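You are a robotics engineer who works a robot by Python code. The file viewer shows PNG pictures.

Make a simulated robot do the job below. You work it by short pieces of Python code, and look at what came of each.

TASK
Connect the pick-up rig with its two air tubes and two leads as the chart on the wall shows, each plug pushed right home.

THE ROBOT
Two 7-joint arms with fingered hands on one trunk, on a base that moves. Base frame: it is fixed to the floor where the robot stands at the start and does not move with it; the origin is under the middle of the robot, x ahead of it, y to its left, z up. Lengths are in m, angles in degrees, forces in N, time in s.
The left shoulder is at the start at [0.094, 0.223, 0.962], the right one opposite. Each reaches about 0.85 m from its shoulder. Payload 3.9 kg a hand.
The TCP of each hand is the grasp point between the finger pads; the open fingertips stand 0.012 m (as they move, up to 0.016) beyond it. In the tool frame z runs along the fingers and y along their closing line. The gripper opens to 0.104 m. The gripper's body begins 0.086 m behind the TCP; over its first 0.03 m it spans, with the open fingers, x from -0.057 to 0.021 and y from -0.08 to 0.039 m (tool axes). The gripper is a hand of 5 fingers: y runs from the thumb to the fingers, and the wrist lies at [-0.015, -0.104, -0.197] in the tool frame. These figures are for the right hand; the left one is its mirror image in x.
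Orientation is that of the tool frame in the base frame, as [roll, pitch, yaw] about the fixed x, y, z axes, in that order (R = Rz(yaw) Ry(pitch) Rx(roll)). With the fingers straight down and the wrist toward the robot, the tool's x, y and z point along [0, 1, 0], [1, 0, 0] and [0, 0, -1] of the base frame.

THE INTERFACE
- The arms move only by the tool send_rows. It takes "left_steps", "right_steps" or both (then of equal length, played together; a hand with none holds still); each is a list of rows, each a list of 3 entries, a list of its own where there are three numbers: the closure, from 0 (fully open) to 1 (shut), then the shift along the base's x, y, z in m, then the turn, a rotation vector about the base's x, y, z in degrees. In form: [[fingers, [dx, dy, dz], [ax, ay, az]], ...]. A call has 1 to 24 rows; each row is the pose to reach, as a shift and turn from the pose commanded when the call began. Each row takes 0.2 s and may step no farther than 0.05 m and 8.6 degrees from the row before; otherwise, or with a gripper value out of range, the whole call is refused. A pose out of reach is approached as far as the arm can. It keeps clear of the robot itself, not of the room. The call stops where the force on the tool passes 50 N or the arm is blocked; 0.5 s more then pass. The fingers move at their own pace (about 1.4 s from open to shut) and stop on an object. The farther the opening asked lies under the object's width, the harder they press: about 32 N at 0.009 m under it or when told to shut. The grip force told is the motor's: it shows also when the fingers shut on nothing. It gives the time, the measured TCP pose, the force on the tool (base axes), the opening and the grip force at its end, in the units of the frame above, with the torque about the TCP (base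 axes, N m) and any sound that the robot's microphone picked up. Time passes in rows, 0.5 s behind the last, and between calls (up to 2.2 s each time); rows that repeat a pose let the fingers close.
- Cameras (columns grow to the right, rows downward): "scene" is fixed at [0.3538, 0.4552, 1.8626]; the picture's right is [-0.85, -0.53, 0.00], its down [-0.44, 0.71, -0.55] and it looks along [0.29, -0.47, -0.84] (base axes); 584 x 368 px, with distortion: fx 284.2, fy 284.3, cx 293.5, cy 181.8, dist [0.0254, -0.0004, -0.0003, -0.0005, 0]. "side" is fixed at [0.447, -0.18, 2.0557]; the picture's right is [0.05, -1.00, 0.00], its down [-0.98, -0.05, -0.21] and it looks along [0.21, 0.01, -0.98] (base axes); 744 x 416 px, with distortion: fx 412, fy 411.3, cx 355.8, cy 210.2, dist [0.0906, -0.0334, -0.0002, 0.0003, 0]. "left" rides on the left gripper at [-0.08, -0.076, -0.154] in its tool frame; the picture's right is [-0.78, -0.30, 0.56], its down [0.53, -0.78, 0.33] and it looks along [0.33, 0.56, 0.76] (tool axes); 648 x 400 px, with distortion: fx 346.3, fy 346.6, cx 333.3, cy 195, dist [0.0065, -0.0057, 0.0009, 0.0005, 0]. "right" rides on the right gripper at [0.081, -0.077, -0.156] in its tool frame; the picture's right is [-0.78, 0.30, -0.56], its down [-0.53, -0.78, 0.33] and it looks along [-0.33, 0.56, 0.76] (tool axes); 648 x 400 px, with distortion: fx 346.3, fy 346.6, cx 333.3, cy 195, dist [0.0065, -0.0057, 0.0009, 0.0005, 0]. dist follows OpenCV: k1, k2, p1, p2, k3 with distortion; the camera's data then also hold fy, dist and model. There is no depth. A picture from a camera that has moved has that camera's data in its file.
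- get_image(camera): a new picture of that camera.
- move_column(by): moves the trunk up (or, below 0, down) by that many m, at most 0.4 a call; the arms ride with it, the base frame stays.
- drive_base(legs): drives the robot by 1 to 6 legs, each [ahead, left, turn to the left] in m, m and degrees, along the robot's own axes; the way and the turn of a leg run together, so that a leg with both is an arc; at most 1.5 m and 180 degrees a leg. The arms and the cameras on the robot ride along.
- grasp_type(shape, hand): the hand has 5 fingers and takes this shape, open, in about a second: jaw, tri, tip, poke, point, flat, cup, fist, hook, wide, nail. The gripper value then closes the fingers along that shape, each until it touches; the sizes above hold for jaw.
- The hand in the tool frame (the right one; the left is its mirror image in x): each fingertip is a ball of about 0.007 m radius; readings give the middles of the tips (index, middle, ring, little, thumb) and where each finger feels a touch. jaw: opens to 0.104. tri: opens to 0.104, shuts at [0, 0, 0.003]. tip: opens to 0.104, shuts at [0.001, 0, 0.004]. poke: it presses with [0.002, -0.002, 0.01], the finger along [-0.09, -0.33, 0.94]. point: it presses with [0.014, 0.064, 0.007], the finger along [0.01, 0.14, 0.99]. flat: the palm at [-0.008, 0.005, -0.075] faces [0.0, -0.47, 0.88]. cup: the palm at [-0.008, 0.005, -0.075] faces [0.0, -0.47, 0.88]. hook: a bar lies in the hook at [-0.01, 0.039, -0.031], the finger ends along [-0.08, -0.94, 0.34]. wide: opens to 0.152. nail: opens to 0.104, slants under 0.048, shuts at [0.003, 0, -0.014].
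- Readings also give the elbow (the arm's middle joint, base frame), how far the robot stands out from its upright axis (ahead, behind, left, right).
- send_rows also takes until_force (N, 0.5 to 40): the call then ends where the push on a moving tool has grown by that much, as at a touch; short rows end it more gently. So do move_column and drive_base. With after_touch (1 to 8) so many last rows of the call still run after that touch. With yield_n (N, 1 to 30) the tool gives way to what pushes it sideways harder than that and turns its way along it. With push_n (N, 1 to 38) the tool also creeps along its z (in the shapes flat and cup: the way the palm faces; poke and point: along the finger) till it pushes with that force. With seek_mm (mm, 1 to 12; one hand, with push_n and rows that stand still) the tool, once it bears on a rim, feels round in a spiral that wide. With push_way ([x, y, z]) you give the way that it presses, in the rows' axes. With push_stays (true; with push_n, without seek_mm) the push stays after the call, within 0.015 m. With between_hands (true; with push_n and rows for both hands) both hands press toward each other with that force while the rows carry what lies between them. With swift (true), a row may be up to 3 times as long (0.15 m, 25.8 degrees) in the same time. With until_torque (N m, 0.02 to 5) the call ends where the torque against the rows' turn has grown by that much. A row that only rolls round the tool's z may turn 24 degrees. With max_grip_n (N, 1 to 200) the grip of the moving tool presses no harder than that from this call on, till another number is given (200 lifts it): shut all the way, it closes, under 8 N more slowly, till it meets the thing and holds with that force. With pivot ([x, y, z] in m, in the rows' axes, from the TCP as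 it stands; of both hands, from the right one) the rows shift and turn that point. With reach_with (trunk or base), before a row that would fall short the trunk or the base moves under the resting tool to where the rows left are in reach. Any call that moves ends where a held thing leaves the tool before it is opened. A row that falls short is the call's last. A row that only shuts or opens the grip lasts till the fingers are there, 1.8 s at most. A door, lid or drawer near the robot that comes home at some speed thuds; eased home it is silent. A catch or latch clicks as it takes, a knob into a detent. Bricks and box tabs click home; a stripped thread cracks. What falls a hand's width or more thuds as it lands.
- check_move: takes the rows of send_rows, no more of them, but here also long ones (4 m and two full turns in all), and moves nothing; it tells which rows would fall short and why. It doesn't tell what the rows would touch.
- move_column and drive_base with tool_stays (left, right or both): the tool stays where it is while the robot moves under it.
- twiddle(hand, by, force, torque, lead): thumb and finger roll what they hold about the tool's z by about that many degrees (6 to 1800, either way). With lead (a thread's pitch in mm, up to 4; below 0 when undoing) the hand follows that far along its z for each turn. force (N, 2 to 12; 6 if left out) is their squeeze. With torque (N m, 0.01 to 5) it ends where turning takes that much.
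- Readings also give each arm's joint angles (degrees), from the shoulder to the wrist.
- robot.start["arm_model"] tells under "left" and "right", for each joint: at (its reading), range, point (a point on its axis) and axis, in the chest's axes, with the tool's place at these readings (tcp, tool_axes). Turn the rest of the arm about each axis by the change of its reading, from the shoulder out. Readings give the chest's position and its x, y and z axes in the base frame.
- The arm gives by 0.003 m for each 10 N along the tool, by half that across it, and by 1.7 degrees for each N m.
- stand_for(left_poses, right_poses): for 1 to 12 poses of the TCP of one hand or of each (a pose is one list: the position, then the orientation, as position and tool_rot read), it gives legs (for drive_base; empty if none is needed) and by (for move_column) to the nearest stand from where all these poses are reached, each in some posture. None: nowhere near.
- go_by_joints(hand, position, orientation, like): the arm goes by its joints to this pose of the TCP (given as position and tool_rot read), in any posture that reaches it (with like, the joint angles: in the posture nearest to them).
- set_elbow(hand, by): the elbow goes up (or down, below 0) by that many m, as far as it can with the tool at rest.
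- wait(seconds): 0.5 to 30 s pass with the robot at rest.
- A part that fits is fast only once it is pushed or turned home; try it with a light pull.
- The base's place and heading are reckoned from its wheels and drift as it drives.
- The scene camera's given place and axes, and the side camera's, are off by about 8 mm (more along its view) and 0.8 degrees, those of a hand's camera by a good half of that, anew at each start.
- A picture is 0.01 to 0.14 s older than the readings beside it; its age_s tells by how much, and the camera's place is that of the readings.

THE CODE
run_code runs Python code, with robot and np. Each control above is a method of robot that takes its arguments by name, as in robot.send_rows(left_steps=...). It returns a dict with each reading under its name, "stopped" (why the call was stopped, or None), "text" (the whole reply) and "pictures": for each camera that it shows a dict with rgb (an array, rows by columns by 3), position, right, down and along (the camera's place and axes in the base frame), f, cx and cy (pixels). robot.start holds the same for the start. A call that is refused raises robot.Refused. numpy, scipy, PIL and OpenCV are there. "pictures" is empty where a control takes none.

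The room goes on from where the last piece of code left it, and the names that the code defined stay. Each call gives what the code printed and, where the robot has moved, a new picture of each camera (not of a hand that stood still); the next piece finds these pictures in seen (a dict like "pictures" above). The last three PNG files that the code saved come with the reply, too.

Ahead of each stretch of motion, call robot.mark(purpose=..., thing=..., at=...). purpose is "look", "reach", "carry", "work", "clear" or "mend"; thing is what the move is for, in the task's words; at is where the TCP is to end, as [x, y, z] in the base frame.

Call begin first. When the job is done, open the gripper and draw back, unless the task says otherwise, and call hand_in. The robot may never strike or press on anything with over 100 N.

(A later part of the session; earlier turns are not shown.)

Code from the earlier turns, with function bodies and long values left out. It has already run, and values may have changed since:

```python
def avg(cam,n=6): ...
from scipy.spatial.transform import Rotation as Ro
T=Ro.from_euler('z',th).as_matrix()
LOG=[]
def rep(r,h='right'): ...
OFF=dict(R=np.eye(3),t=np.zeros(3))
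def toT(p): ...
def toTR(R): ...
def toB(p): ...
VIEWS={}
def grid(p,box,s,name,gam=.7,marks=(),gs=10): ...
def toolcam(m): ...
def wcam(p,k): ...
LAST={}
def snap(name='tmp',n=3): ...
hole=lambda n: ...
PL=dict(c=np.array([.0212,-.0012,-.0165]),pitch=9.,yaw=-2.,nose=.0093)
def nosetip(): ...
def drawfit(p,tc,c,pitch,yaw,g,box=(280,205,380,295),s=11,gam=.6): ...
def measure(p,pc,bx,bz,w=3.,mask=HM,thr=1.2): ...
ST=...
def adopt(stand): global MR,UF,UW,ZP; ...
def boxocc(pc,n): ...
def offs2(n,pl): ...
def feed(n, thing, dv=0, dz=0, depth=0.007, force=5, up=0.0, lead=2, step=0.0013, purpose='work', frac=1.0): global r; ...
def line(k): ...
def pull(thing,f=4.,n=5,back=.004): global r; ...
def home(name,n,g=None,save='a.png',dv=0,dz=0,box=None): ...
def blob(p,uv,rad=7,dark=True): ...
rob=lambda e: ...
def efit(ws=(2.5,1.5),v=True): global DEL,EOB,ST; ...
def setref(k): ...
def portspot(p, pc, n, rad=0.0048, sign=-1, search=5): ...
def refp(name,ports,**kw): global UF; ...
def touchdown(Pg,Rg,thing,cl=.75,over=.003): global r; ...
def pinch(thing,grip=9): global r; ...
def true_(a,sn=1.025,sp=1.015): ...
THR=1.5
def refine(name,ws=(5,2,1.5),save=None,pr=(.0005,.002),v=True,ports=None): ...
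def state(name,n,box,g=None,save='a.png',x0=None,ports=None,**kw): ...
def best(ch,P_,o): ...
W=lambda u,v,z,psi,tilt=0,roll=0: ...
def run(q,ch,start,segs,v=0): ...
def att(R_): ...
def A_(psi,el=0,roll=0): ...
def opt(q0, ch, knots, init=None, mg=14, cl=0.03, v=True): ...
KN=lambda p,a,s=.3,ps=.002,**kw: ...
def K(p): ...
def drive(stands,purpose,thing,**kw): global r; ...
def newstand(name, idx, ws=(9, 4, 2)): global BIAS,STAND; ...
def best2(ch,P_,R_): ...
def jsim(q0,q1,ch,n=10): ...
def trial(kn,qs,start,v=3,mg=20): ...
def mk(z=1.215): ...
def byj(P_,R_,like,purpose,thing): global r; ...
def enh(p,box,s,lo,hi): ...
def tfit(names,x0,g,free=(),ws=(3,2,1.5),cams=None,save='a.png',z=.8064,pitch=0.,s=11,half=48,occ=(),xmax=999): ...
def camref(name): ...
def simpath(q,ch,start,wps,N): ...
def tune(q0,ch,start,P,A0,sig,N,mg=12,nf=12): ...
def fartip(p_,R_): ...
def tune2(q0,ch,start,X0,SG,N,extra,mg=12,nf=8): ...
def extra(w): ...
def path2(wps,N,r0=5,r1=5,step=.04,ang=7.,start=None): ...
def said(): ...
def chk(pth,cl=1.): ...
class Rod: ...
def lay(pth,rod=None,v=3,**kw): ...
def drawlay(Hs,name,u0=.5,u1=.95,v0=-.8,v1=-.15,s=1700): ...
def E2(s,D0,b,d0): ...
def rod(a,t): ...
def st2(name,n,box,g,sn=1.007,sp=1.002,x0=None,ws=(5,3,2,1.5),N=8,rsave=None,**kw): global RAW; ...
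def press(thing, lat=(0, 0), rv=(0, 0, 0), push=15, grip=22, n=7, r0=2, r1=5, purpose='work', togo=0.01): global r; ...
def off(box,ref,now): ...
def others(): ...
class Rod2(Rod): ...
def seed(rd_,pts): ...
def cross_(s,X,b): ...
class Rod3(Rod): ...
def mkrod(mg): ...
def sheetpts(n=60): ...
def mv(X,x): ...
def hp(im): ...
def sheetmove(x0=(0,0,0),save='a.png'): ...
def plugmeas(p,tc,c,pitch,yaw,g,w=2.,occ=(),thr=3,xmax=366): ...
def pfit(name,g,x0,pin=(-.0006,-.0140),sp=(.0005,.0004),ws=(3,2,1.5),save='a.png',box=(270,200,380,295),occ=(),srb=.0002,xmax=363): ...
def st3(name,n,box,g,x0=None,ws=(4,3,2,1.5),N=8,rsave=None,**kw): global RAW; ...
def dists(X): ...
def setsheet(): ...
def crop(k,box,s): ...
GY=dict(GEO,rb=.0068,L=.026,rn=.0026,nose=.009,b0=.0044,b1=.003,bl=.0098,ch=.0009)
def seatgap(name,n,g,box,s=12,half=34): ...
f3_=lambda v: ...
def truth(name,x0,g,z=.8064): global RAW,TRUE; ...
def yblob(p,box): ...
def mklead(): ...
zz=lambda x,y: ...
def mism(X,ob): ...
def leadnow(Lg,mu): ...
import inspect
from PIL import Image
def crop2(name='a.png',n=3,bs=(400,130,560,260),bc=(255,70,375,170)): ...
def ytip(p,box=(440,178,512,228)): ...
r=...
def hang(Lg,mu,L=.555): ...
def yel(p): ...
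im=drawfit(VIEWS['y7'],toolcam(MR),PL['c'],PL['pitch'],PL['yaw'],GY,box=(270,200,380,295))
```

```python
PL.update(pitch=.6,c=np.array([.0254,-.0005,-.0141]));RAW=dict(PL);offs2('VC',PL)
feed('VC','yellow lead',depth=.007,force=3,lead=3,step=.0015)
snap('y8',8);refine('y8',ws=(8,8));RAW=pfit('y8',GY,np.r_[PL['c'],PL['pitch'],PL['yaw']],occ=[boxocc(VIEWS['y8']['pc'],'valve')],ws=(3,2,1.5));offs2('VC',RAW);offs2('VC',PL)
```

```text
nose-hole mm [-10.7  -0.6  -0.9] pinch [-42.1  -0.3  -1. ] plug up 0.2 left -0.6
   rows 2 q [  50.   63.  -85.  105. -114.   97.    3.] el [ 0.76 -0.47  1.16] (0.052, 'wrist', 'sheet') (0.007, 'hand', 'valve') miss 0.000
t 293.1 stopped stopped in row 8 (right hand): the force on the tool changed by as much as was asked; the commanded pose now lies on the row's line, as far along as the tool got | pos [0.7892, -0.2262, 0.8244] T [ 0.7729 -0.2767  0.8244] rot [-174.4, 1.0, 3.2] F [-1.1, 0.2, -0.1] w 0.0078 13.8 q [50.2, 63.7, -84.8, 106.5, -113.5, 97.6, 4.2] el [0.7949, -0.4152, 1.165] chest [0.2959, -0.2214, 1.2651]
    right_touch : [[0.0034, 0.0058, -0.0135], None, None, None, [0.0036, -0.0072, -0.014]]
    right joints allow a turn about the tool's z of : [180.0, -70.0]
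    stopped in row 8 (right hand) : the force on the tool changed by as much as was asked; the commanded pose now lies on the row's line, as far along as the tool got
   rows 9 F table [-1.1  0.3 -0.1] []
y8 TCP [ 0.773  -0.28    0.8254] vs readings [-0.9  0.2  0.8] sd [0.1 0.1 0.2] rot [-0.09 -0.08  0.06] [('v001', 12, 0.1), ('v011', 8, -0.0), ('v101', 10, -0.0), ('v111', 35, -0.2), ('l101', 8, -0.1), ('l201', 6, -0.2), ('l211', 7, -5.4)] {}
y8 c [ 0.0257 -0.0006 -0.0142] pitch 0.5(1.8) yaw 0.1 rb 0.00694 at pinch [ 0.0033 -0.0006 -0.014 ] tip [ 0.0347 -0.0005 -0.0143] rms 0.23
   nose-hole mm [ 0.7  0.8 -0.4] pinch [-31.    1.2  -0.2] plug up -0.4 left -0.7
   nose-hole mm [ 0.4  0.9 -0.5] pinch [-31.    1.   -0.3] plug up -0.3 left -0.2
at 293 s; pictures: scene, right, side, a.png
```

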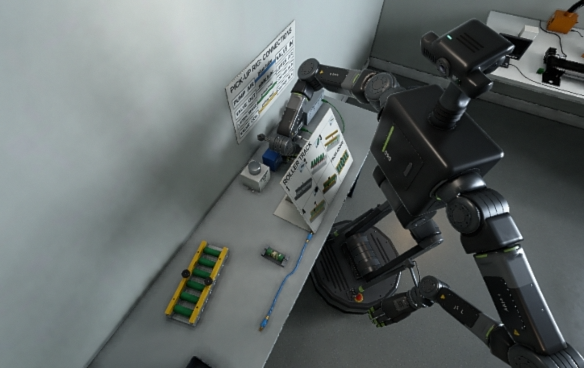

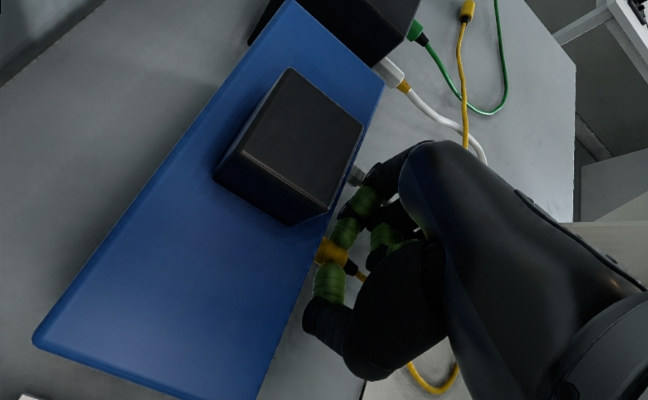

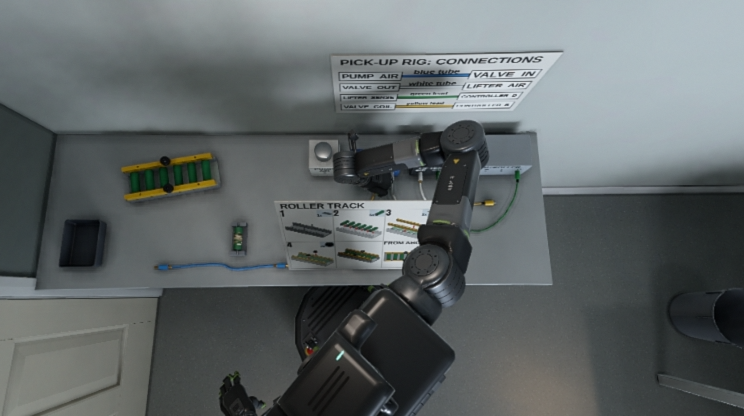

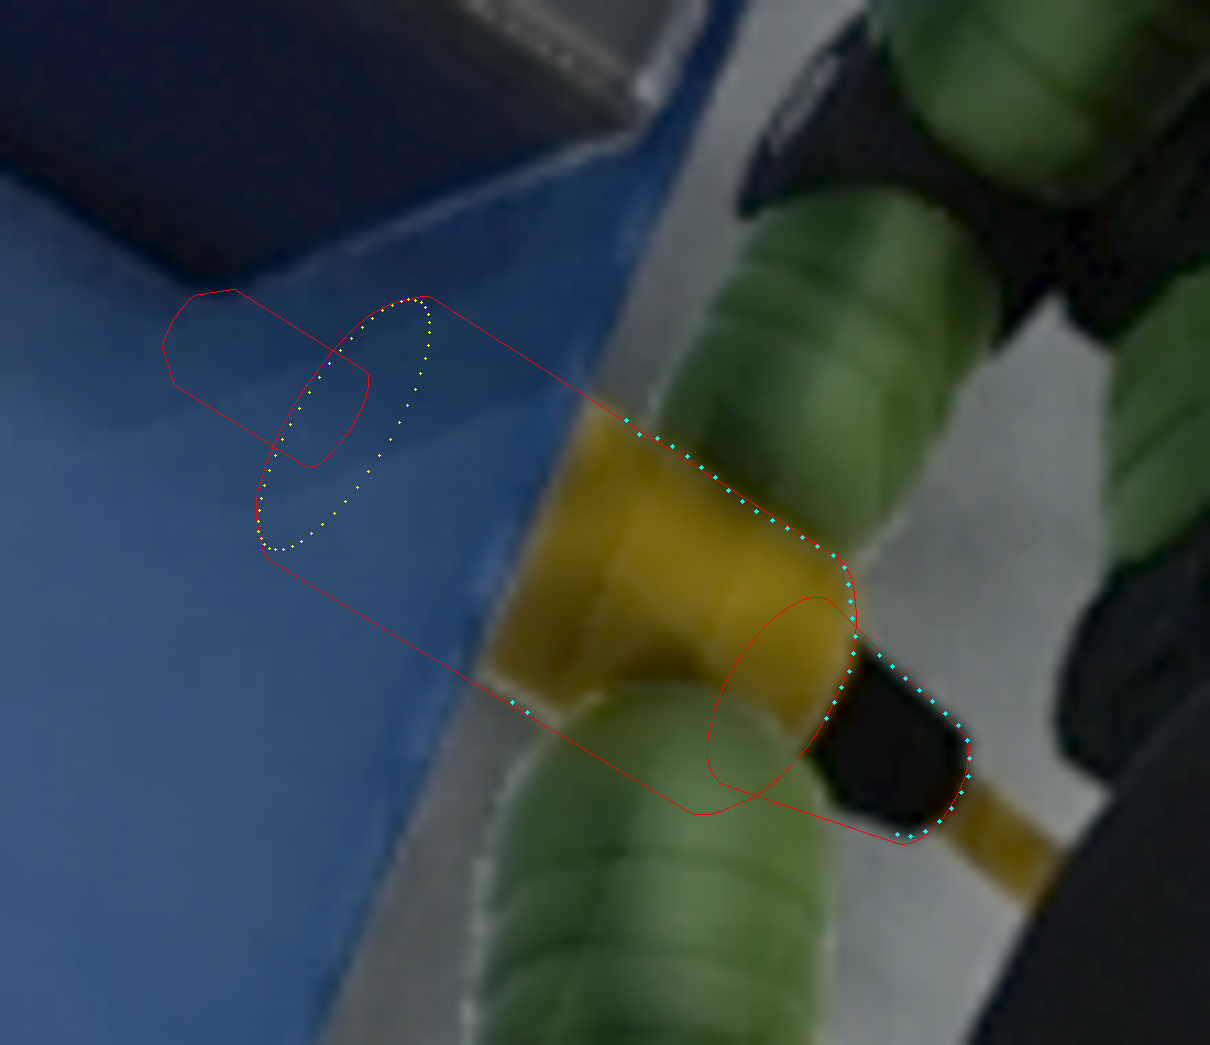

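```python
def refeed(n,thing,dv=0,dz=0,depth=.007,force=3,step=.0013,back=.001,purpose='work'):
    global r
    P_,R_=LAST['ref'];tip=R_@nosetip();d=hole(n)+[depth,dv,dz]-P_-tip;M=T@OFF['R'].T
    D=[(-back,d[1]*.6,d[2]*.6),(-back,d[1],d[2])]+[(u,d[1],d[2]) for u in np.linspace(-back,d[0],int(np.ceil((d[0]+back)/step))+1)[1:]]
    robot.mark(purpose=purpose,thing=thing,at=[float(x) for x in toB(P_+d).round(4)])
    r=robot.send_rows(right_steps=[[1.,[float(x) for x in M@np.array(k)],[0,0,0]] for k in D],until_force=force);rep(r);print('   d',(d*1000).round(1),'rows',len(D),'F table',(M.T@r['right_force']).round(1))
def look3(name,n,box,g,ws=(3,2,1.5),upd=False,**kw):
    global RAW
    snap(name,8);refine(name,ws=(8,8),**kw);RAW=pfit(name,g,np.r_[PL['c'],PL['pitch'],PL['yaw']],occ=[boxocc(VIEWS[name]['pc'],box)],ws=ws);offs2(n,RAW)
    if upd:PL.update(RAW)
    else:offs2(n,PL)
PL.update(c=np.array([.0256,-.0005,-.0141]),yaw=0.)
refeed('VC','yellow lead');look3('y9','VC','valve',GY)
```

```text
t 295.1 stopped stopped in row 7 (right hand): the force on the tool changed by as much as was asked; the commanded pose now lies on the row's line, as far along as the tool got | pos [0.7914, -0.2262, 0.8265] T [ 0.7751 -0.2769  0.8265] rot [-174.4, 1.0, 3.2] F [-1.8, 0.4, -0.5] w 0.0078 14.0 q [50.3, 63.9, -84.7, 106.4, -113.4, 97.7, 3.9] el [0.7952, -0.4156, 1.1669] chest [0.2959, -0.2212, 1.2651]
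    right_touch : [[0.0029, 0.0062, -0.0131], None, None, None, [0.0028, -0.008, -0.0145]]
    right joints allow a turn about the tool's z of : [180.0, -70.0]
    stopped in row 7 (right hand) : the force on the tool changed by as much as was asked; the commanded pose now lies on the row's line, as far along as the tool got
   d [ 6.4 -0.8  0.5] rows 8 F table [-1.8  0.5 -0.5]
y9 TCP [ 0.7751 -0.2803  0.8268] vs readings [-0.6  0.1  0.4] sd [0.1 0.1 0.2] rot [-0.07 -0.05  0.08] [('v001', 13, 0.0), ('v011', 7, -0.0), ('v101', 9, 0.0), ('v111', 36, -0.3), ('l101', 9, -0.0), ('l201', 6, -0.3), ('l211', 7, 0.0)] {}
y9 c [ 0.0256 -0.0014 -0.0154] pitch 3.7(1.8) yaw -1.9 rb 0.00703 at pinch [ 0.0033 -0.0006 -0.014 ] tip [ 0.0346 -0.0017 -0.016 ] rms 0.19
   nose-hole mm [2.7 1.6 2.8] pinch [-28.9   1.    1.2] plug up 2.9 left 1.0
   nose-hole mm [2.7 0.5 0.9] pinch [-28.9   0.9   1.1] plug up -0.3 left -0.6
at 295 s; pictures: scene, side, a.png
```

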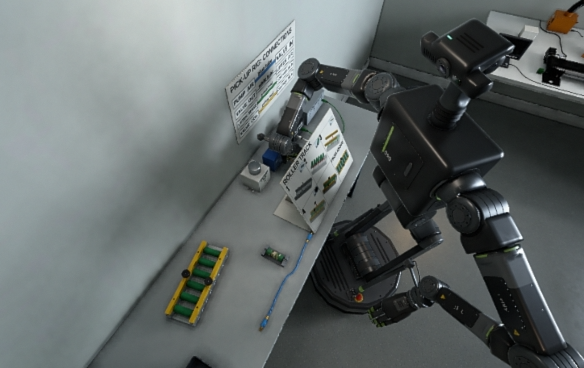

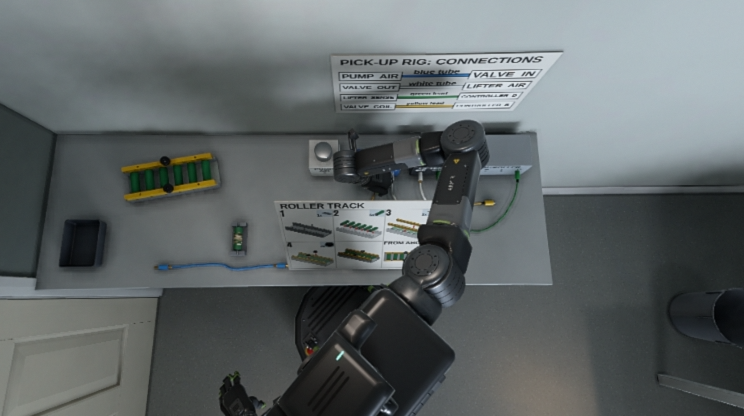

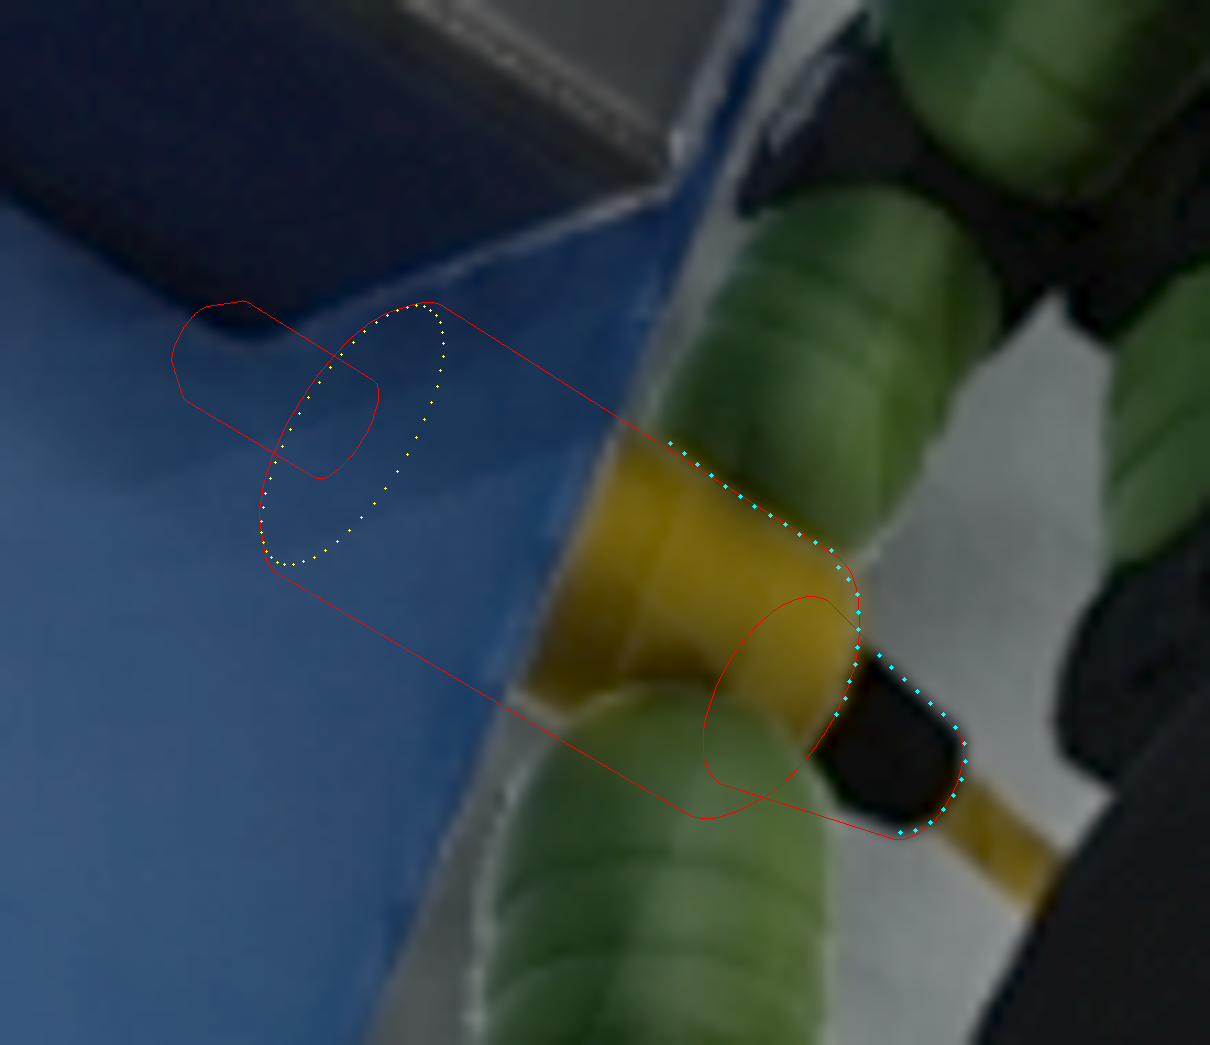

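```python
press('yellow lead',lat=(-.0006,-.0006),push=17,grip=24,n=8,togo=.006);look3('y10','VC','valve',GY)
```

```text
end clearance (0.006, 'hand', 'valve') [-1, -1, 6]
t 297.2 stopped None | pos [0.7977, -0.2275, 0.826] T [ 0.7813 -0.2786  0.826 ] rot [-174.6, 1.0, 3.2] F [-15.3, -2.1, 1.2] w 0.0073 24.5 q [50.6, 63.8, -84.6, 104.5, -113.2, 97.4, 1.9] el [0.7975, -0.4162, 1.16] chest [0.2932, -0.2217, 1.2644]
    left_mean force : [0.09, -0.07, 0.34]
    right_mean force : [-12.84, -1.87, 1.31]
    right_touch : [[0.002, 0.0075, -0.0124], None, None, None, [0.0012, -0.0055, -0.0141]]
    right joints allow a turn about the tool's z of : [180.0, -70.0]
   F table [-15.4  -1.1   1.2] moved [ 6.2 -1.7 -0.5]
    []
y10 TCP [ 0.7815 -0.2814  0.8262] vs readings [-0.9  0.8  0.2] sd [0.1 0.1 0.2] rot [-0.03 -0.01  0.1 ] [('v001', 13, -0.0), ('v101', 6, -0.0), ('v111', 36, -1.5), ('l101', 11, 0.0), ('l201', 6, -0.5), ('l211', 11, 0.1)] {}
y10 c [ 0.0231  0.0019 -0.0068] pitch -20.1(3.5) yaw 6.1 rb 0.00712 at pinch [ 0.0033 -0.0002 -0.0141] tip [ 0.0315  0.0028 -0.0037] rms 0.34
   nose-hole mm [  5.7  -2.8 -10.4] pinch [-21.2  -0.6   0.3] plug up -21.6 left -4.7
   nose-hole mm [ 9.1 -0.5  0.2] pinch [-22.5  -0.2   0.5] plug up -0.4 left -0.5
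at 297 s; pictures: scene, right, side, a.png
```

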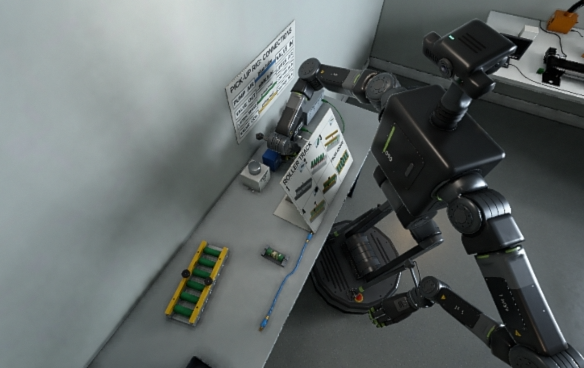

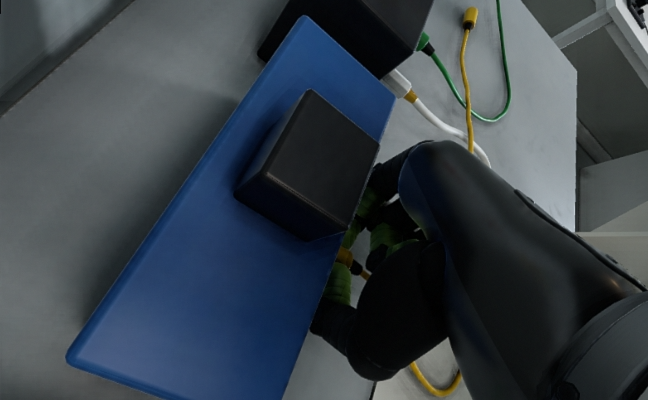

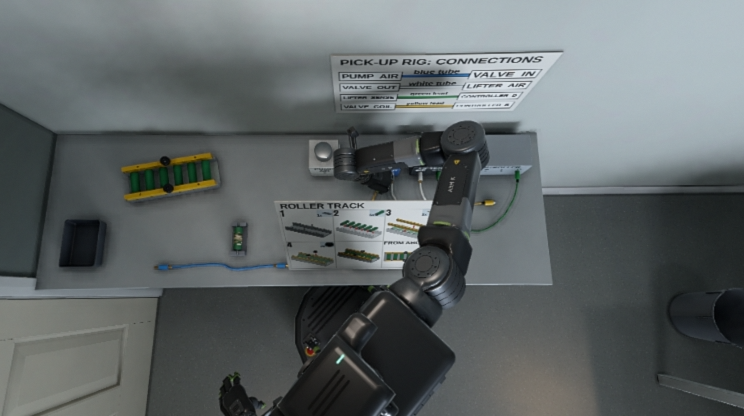

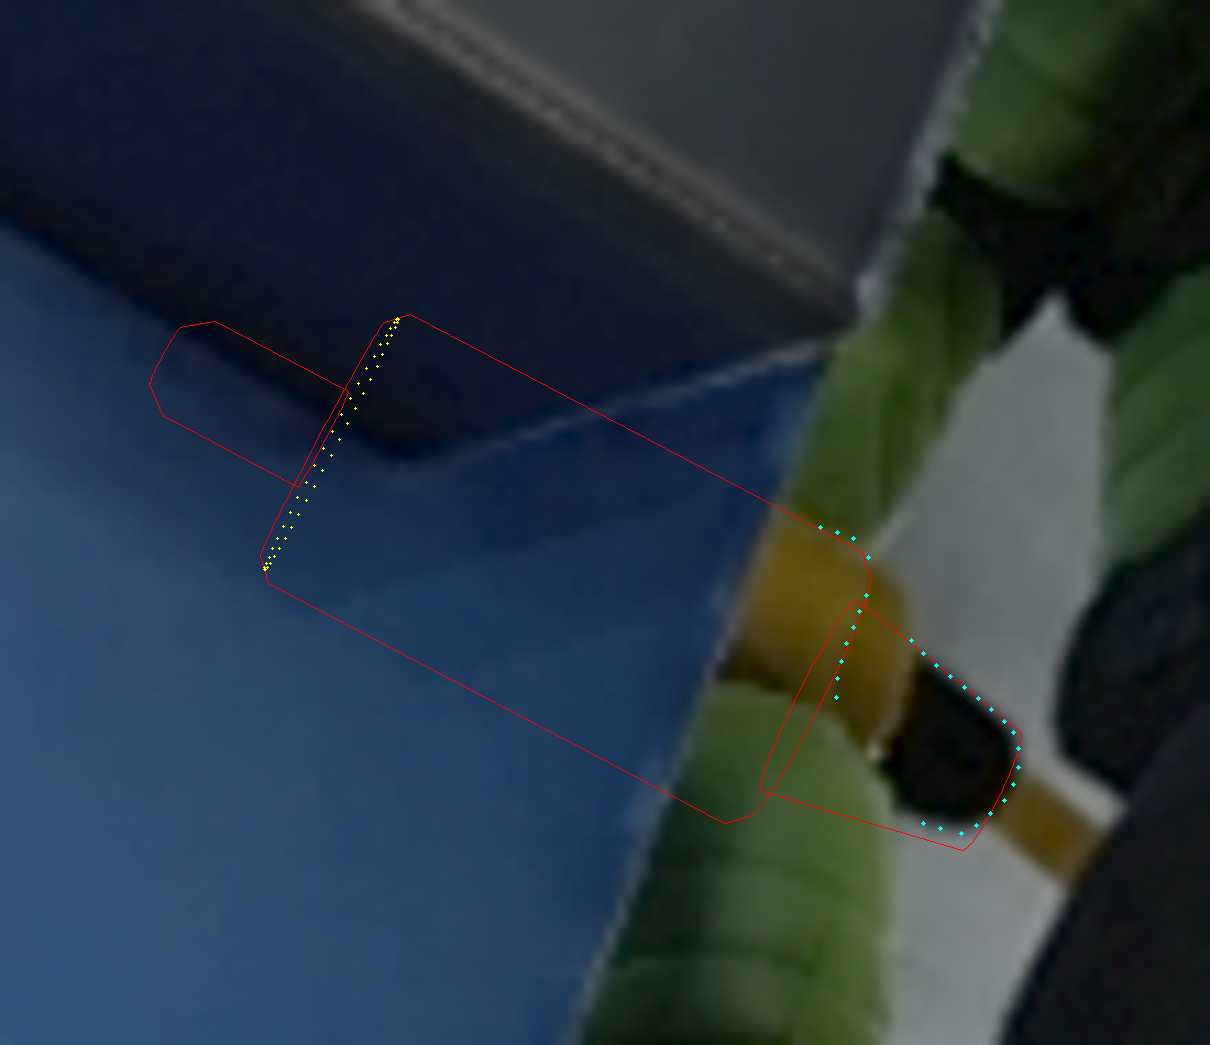

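```python
im=seatgap('y10','VC',GY,'valve');Image.fromarray(im).save('b.png')
RAW=pfit('y10',GY,np.r_[.0233,.0003,-.0141,0,0],pin=(.0004,-.0141),occ=[boxocc(VIEWS['y10']['pc'],'valve')],ws=(2,1.5),xmax=366);offs2('VC',RAW)
for L in LOG:
    if 150<L['time']<156 or 136<L['time']<139.5:print(L['time'],toT(L['right_position']).round(4),L['right_force'],L['right_grip_width'],L['right_touch'][0],L['right_touch'][4])
```

```text
y10 VC front stands 0.2 mm off the face, side -0.1 mm, yaw 3.4
y10 c [ 0.0221 -0.0022 -0.0157] pitch 5.1(1.7) yaw -6.7 rb 0.00701 at pinch [ 0.0033  0.     -0.014 ] tip [ 0.031  -0.0032 -0.0165] rms 0.29
   nose-hole mm [5.5 2.  2.8] pinch [-22.3  -0.8   0.5] plug up 4.7 left 5.7
136.6 [ 0.7896 -0.4687  0.8328] [-3.4, -0.5, 0.2] 0.0078 [0.001, 0.0054, -0.0095] [0.0019, -0.0071, -0.0131]
138.5 [ 0.7968 -0.4692  0.8322] [-12.9, -1.9, -1.9] 0.0077 [0.001, 0.0068, -0.0099] [0.0001, -0.007, -0.0113]
150.4 [ 0.77   -0.7113  0.8262] [-0.6, 0.4, 0.2] 0.0064 [0.0025, 0.0059, -0.0122] [0.0025, -0.0074, -0.014]
152.6 [ 0.7813 -0.7119  0.8258] [-1.9, -1.7, -0.8] 0.0064 [0.004, 0.0065, -0.0136] [0.0032, -0.0082, -0.0149]
154.1 [ 0.7879 -0.7133  0.8266] [-13.0, -2.1, 1.0] 0.0062 [0.0032, 0.0063, -0.0123] [0.0005, -0.0082, -0.014]
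155.4 [ 0.784  -0.7123  0.827 ] [6.9, -0.5, 0.3] 0.0059 [0.004, 0.0047, -0.0134] [0.0039, -0.0091, -0.0142]
at 297 s; pictures: b.png, a.png
```

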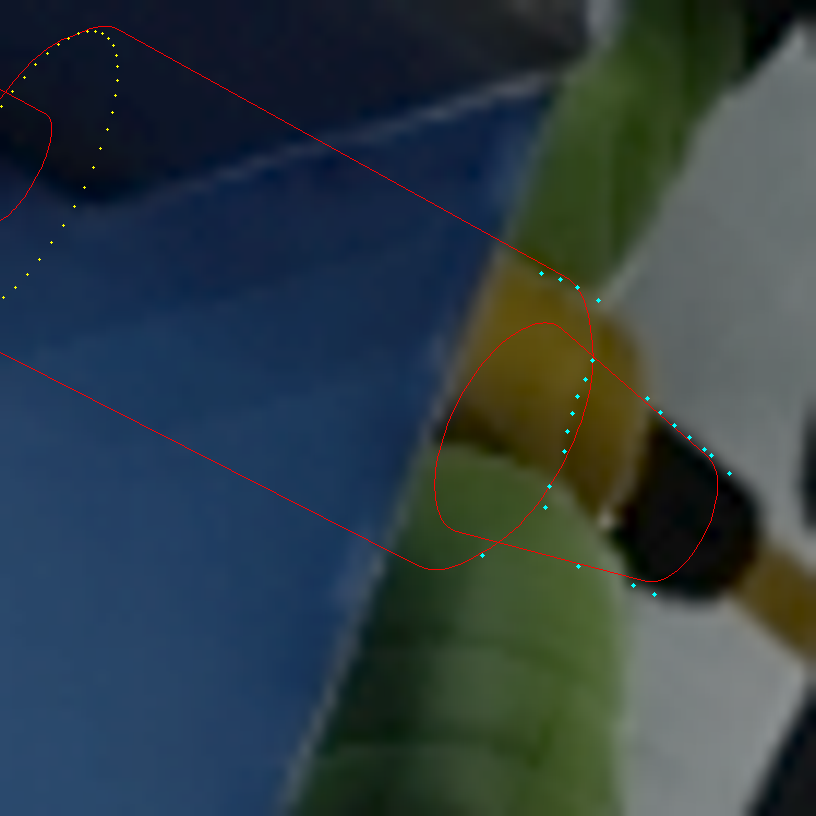

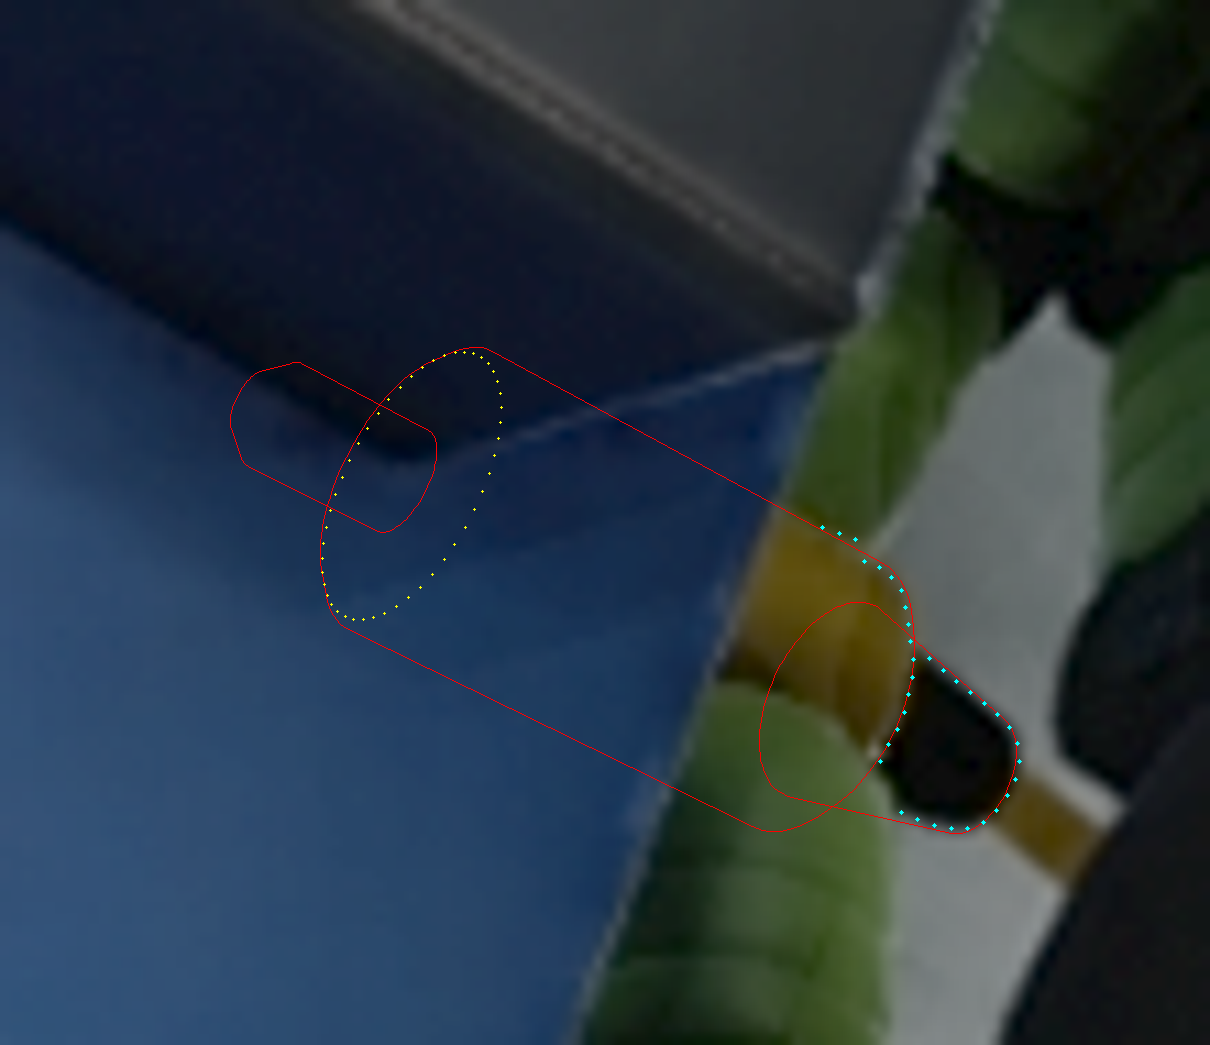

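```python
press('yellow lead',lat=(.0007,-.0006),push=21,grip=30,n=7,togo=.003)
snap('y11',8);refine('y11',ws=(8,8));home('y11','VC',GY,save='a.png')
```

```text
end clearance (0.002, 'hand', 'valve') [0, -1, 5]
t 298.9 stopped None | pos [0.8033, -0.2262, 0.8252] T [ 0.787  -0.2776  0.8252] rot [-174.6, 1.2, 3.1] F [-20.8, -1.7, 2.9] w 0.0069 30.3 q [50.8, 63.6, -84.4, 103.3, -113.0, 97.3, 0.8] el [0.7973, -0.4153, 1.1608] chest [0.2918, -0.2205, 1.2647]
    left_mean force : [-0.2, -0.01, -0.06]
    right_mean force : [-17.93, -1.87, 3.22]
    right_touch : [[0.0034, 0.0065, -0.0137], None, None, None, [-0.0004, -0.0061, -0.0148]]
    right joints allow a turn about the tool's z of : [190.0, -70.0]
    heard : snap
   F table [-20.9  -0.3   2.9] moved [ 5.7  0.9 -0.8]
    ['heard: snap']
y11 TCP [ 0.7862 -0.2807  0.8259] vs readings [-1.6  0.5  0.6] sd [0.1 0.1 0.2] rot [-0.13 -0.03  0.13] [('v001', 13, 0.2), ('v101', 6, 0.2), ('v110', 35, 0.1), ('v210', 20, 0.4), ('v211', 19, -0.6), ('l101', 12, -0.0), ('l201', 6, -0.3), ('l211', 12, 0.1)] {}
at 299 s; pictures: scene, right, side, a.png
```

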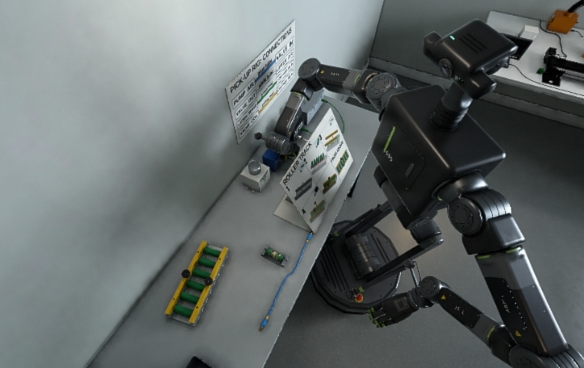

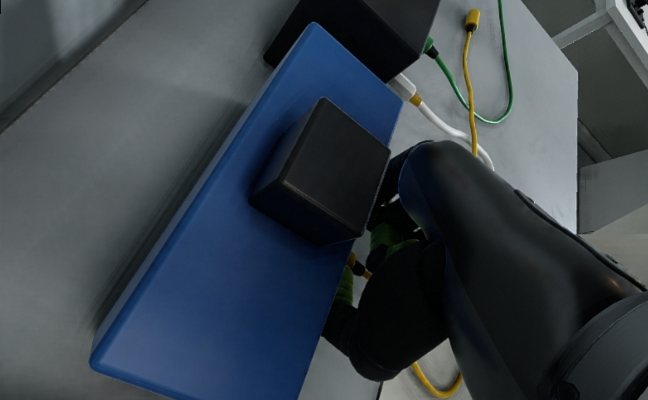

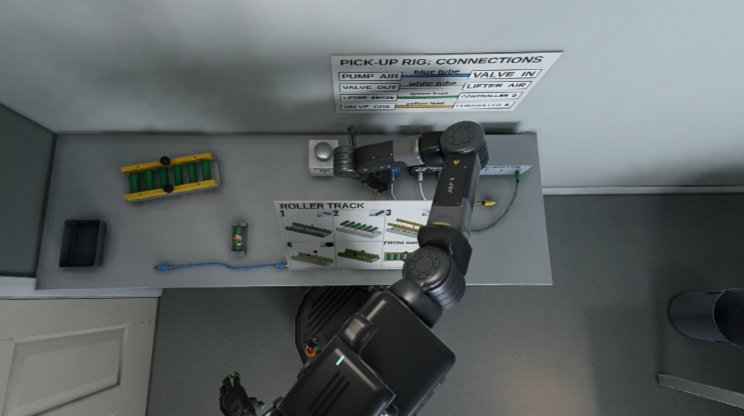

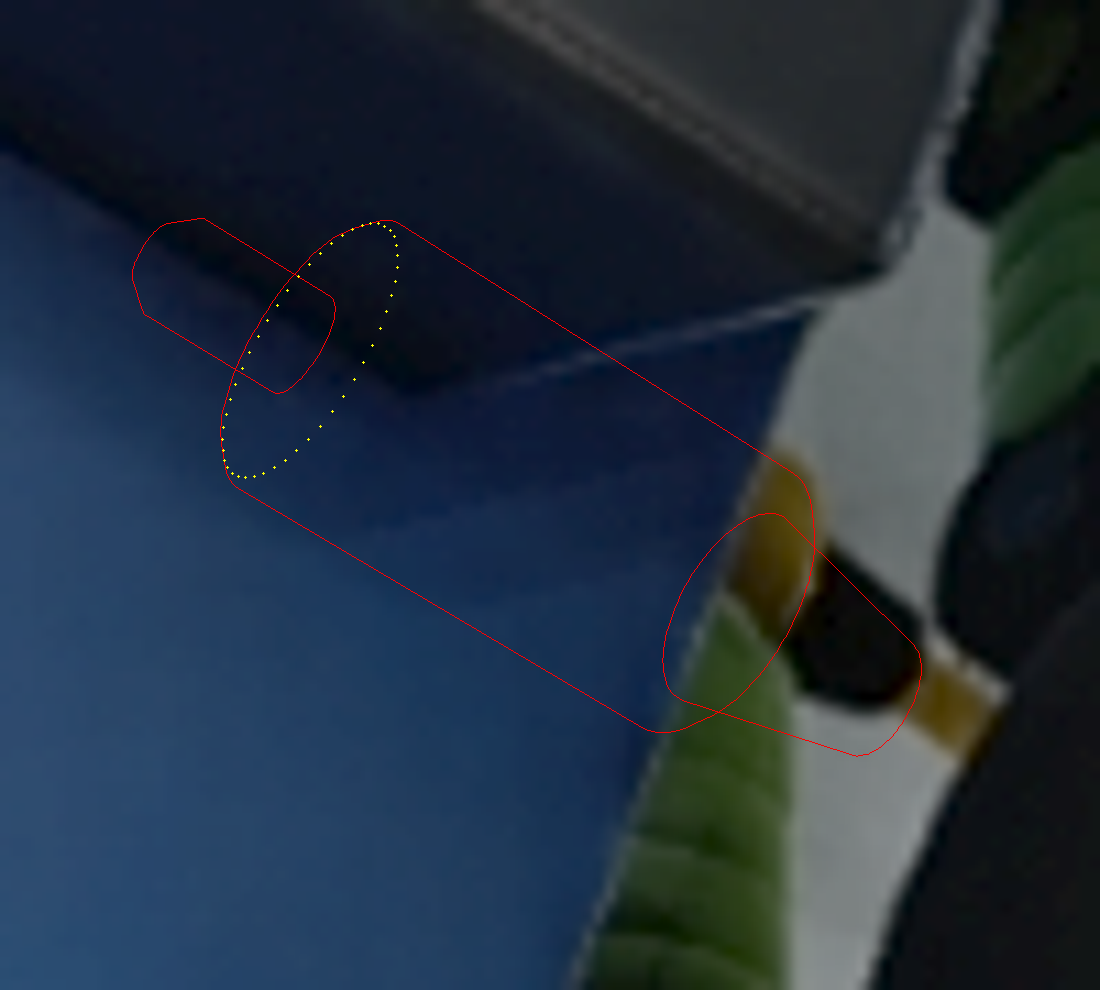

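```python
pull('yellow lead',f=3.5,n=4,back=.005)
snap('y12',8);refine('y12',ws=(8,8));home('y12','VC',GY,save='a.png')
```

```text
t 300.1 stopped None | pos [0.7991, -0.2263, 0.8253] T [ 0.7828 -0.2774  0.8253] rot [-174.4, 0.7, 3.3] F [8.1, 1.8, 1.1] w 0.0068 30.1 q [50.4, 63.9, -84.3, 105.3, -113.6, 97.6, 2.8] el [0.796, -0.418, 1.162] chest [0.2967, -0.2208, 1.2637]
    left_mean force : [0.21, -0.29, -0.04]
    right_mean force : [5.19, 0.86, 1.8]
    right_touch : [[0.0022, 0.0068, -0.0117], None, None, None, [0.0014, -0.0054, -0.0142]]
    right joints allow a turn about the tool's z of : [180.0, -70.0]
   F table [8.2 1.3 1.1] moved [-4.2  0.2  0.1] []
y12 TCP [ 0.7831 -0.2803  0.8258] vs readings [-0.8  0.5  0.7] sd [0.1 0.1 0.2] rot [-0.13  0.02  0.01] [('v001', 13, 0.1), ('v011', 5, -0.1), ('v101', 6, 0.6), ('v110', 36, -0.6), ('v210', 20, 0.6), ('v211', 20, -0.0), ('l101', 9, -0.0), ('l201', 6, -0.5), ('l211', 12, 0.0)] {}
at 300 s; pictures: scene, right, side, a.png
```

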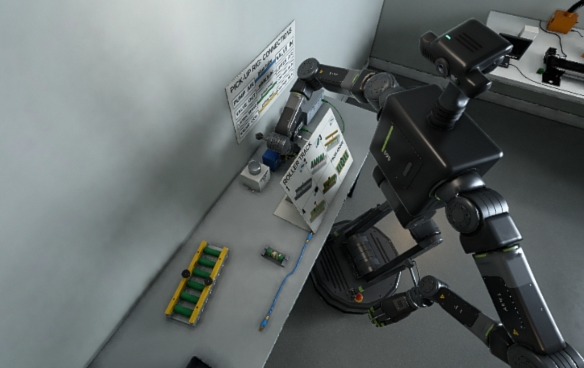

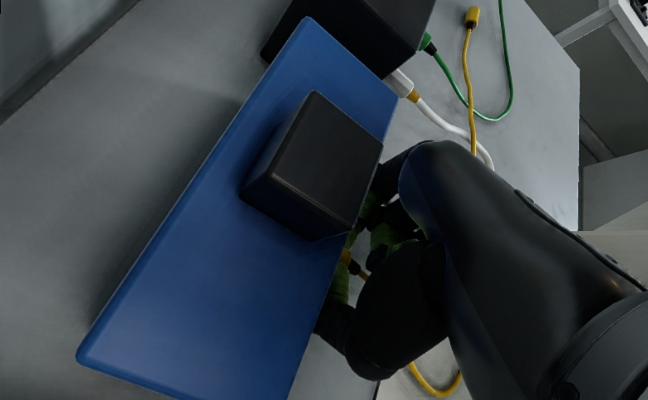

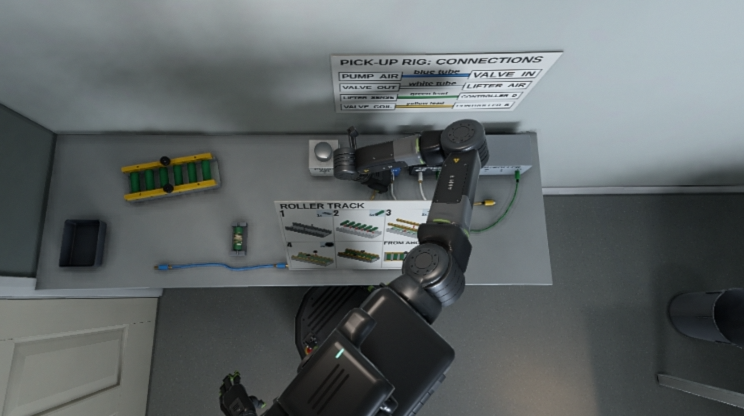

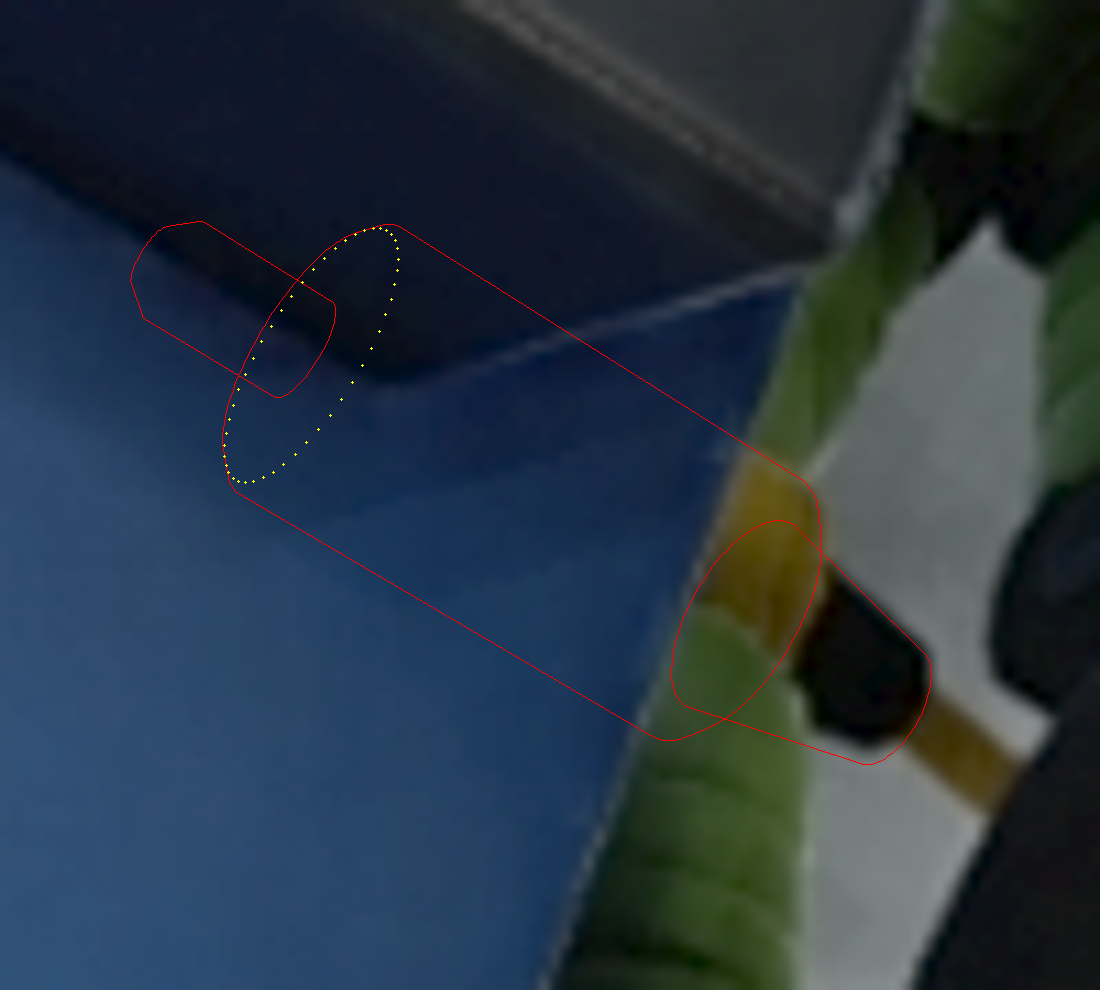

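```python
ps=avg('side',8);cS=wcam(ps,'S');grid(ps,(470,185,510,220),20,'a.png',gs=5);grid(VIEWS['y12'],(440,0,520,70),12,'b.png',gs=5)
for L in LOG:
    if 142<L['time']<151 or 209<L['time']<226:
        R_=toTR(Ro.from_euler('xyz',L['right_tool_rot'],degrees=True).as_matrix());print(L['time'],toT(L['right_position']).round(3),att(R_),L['right_joint angles'],L['right_grip_width'])
```

```text
143.5 [ 0.705 -0.643  0.808] [-2, 8, -2] [46.4, 59.5, -92.9, 114.8, -135.7, 104.1, 4.6] 0.0249
145.3 [ 0.708 -0.645  0.793] [-2, 8, -2] [45.6, 58.3, -93.4, 111.7, -136.6, 102.0, 4.0] 0.0249
147.2 [ 0.709 -0.645  0.793] [-2, 8, -2] [45.5, 58.3, -93.4, 111.6, -136.7, 101.9, 4.1] 0.0077
149.6 [ 0.735 -0.711  0.825] [-3, 4, 12] [46.9, 78.9, -88.8, 114.4, -128.8, 80.3, -14.1] 0.0064
150.4 [ 0.77  -0.711  0.826] [-3, 8, 12] [47.6, 77.7, -87.6, 110.9, -131.5, 78.9, -14.7] 0.0064
209.6 [ 0.782 -0.331  0.825] [-7, -1, 8] [50.4, 73.5, -87.7, 109.4, -110.7, 89.1, 4.5] 0.0063
212.8 [ 0.771 -0.349  0.879] [-11, 0, 8] [52.8, 81.0, -84.6, 117.9, -106.2, 94.4, 8.2] 0.0245
216.5 [ 0.675 -0.608  0.811] [-89, 2, -2] [47.7, 101.0, -118.5, 93.7, -60.0, 57.2, 13.0] 0.0264
218.3 [ 0.674 -0.603  0.792] [-88, 1, -1] [47.1, 97.9, -120.5, 91.9, -57.6, 53.8, 10.9] 0.0258
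220.2 [ 0.674 -0.602  0.791] [-88, 1, -1] [47.1, 97.8, -120.5, 91.8, -57.5, 53.8, 10.9] 0.009
224.7 [ 0.759 -0.417  0.826] [-8, 0, 5] [45.1, 84.2, -91.8, 116.0, -115.7, 83.3, 5.7] 0.0066
at 300 s; pictures: a.png, b.png
```

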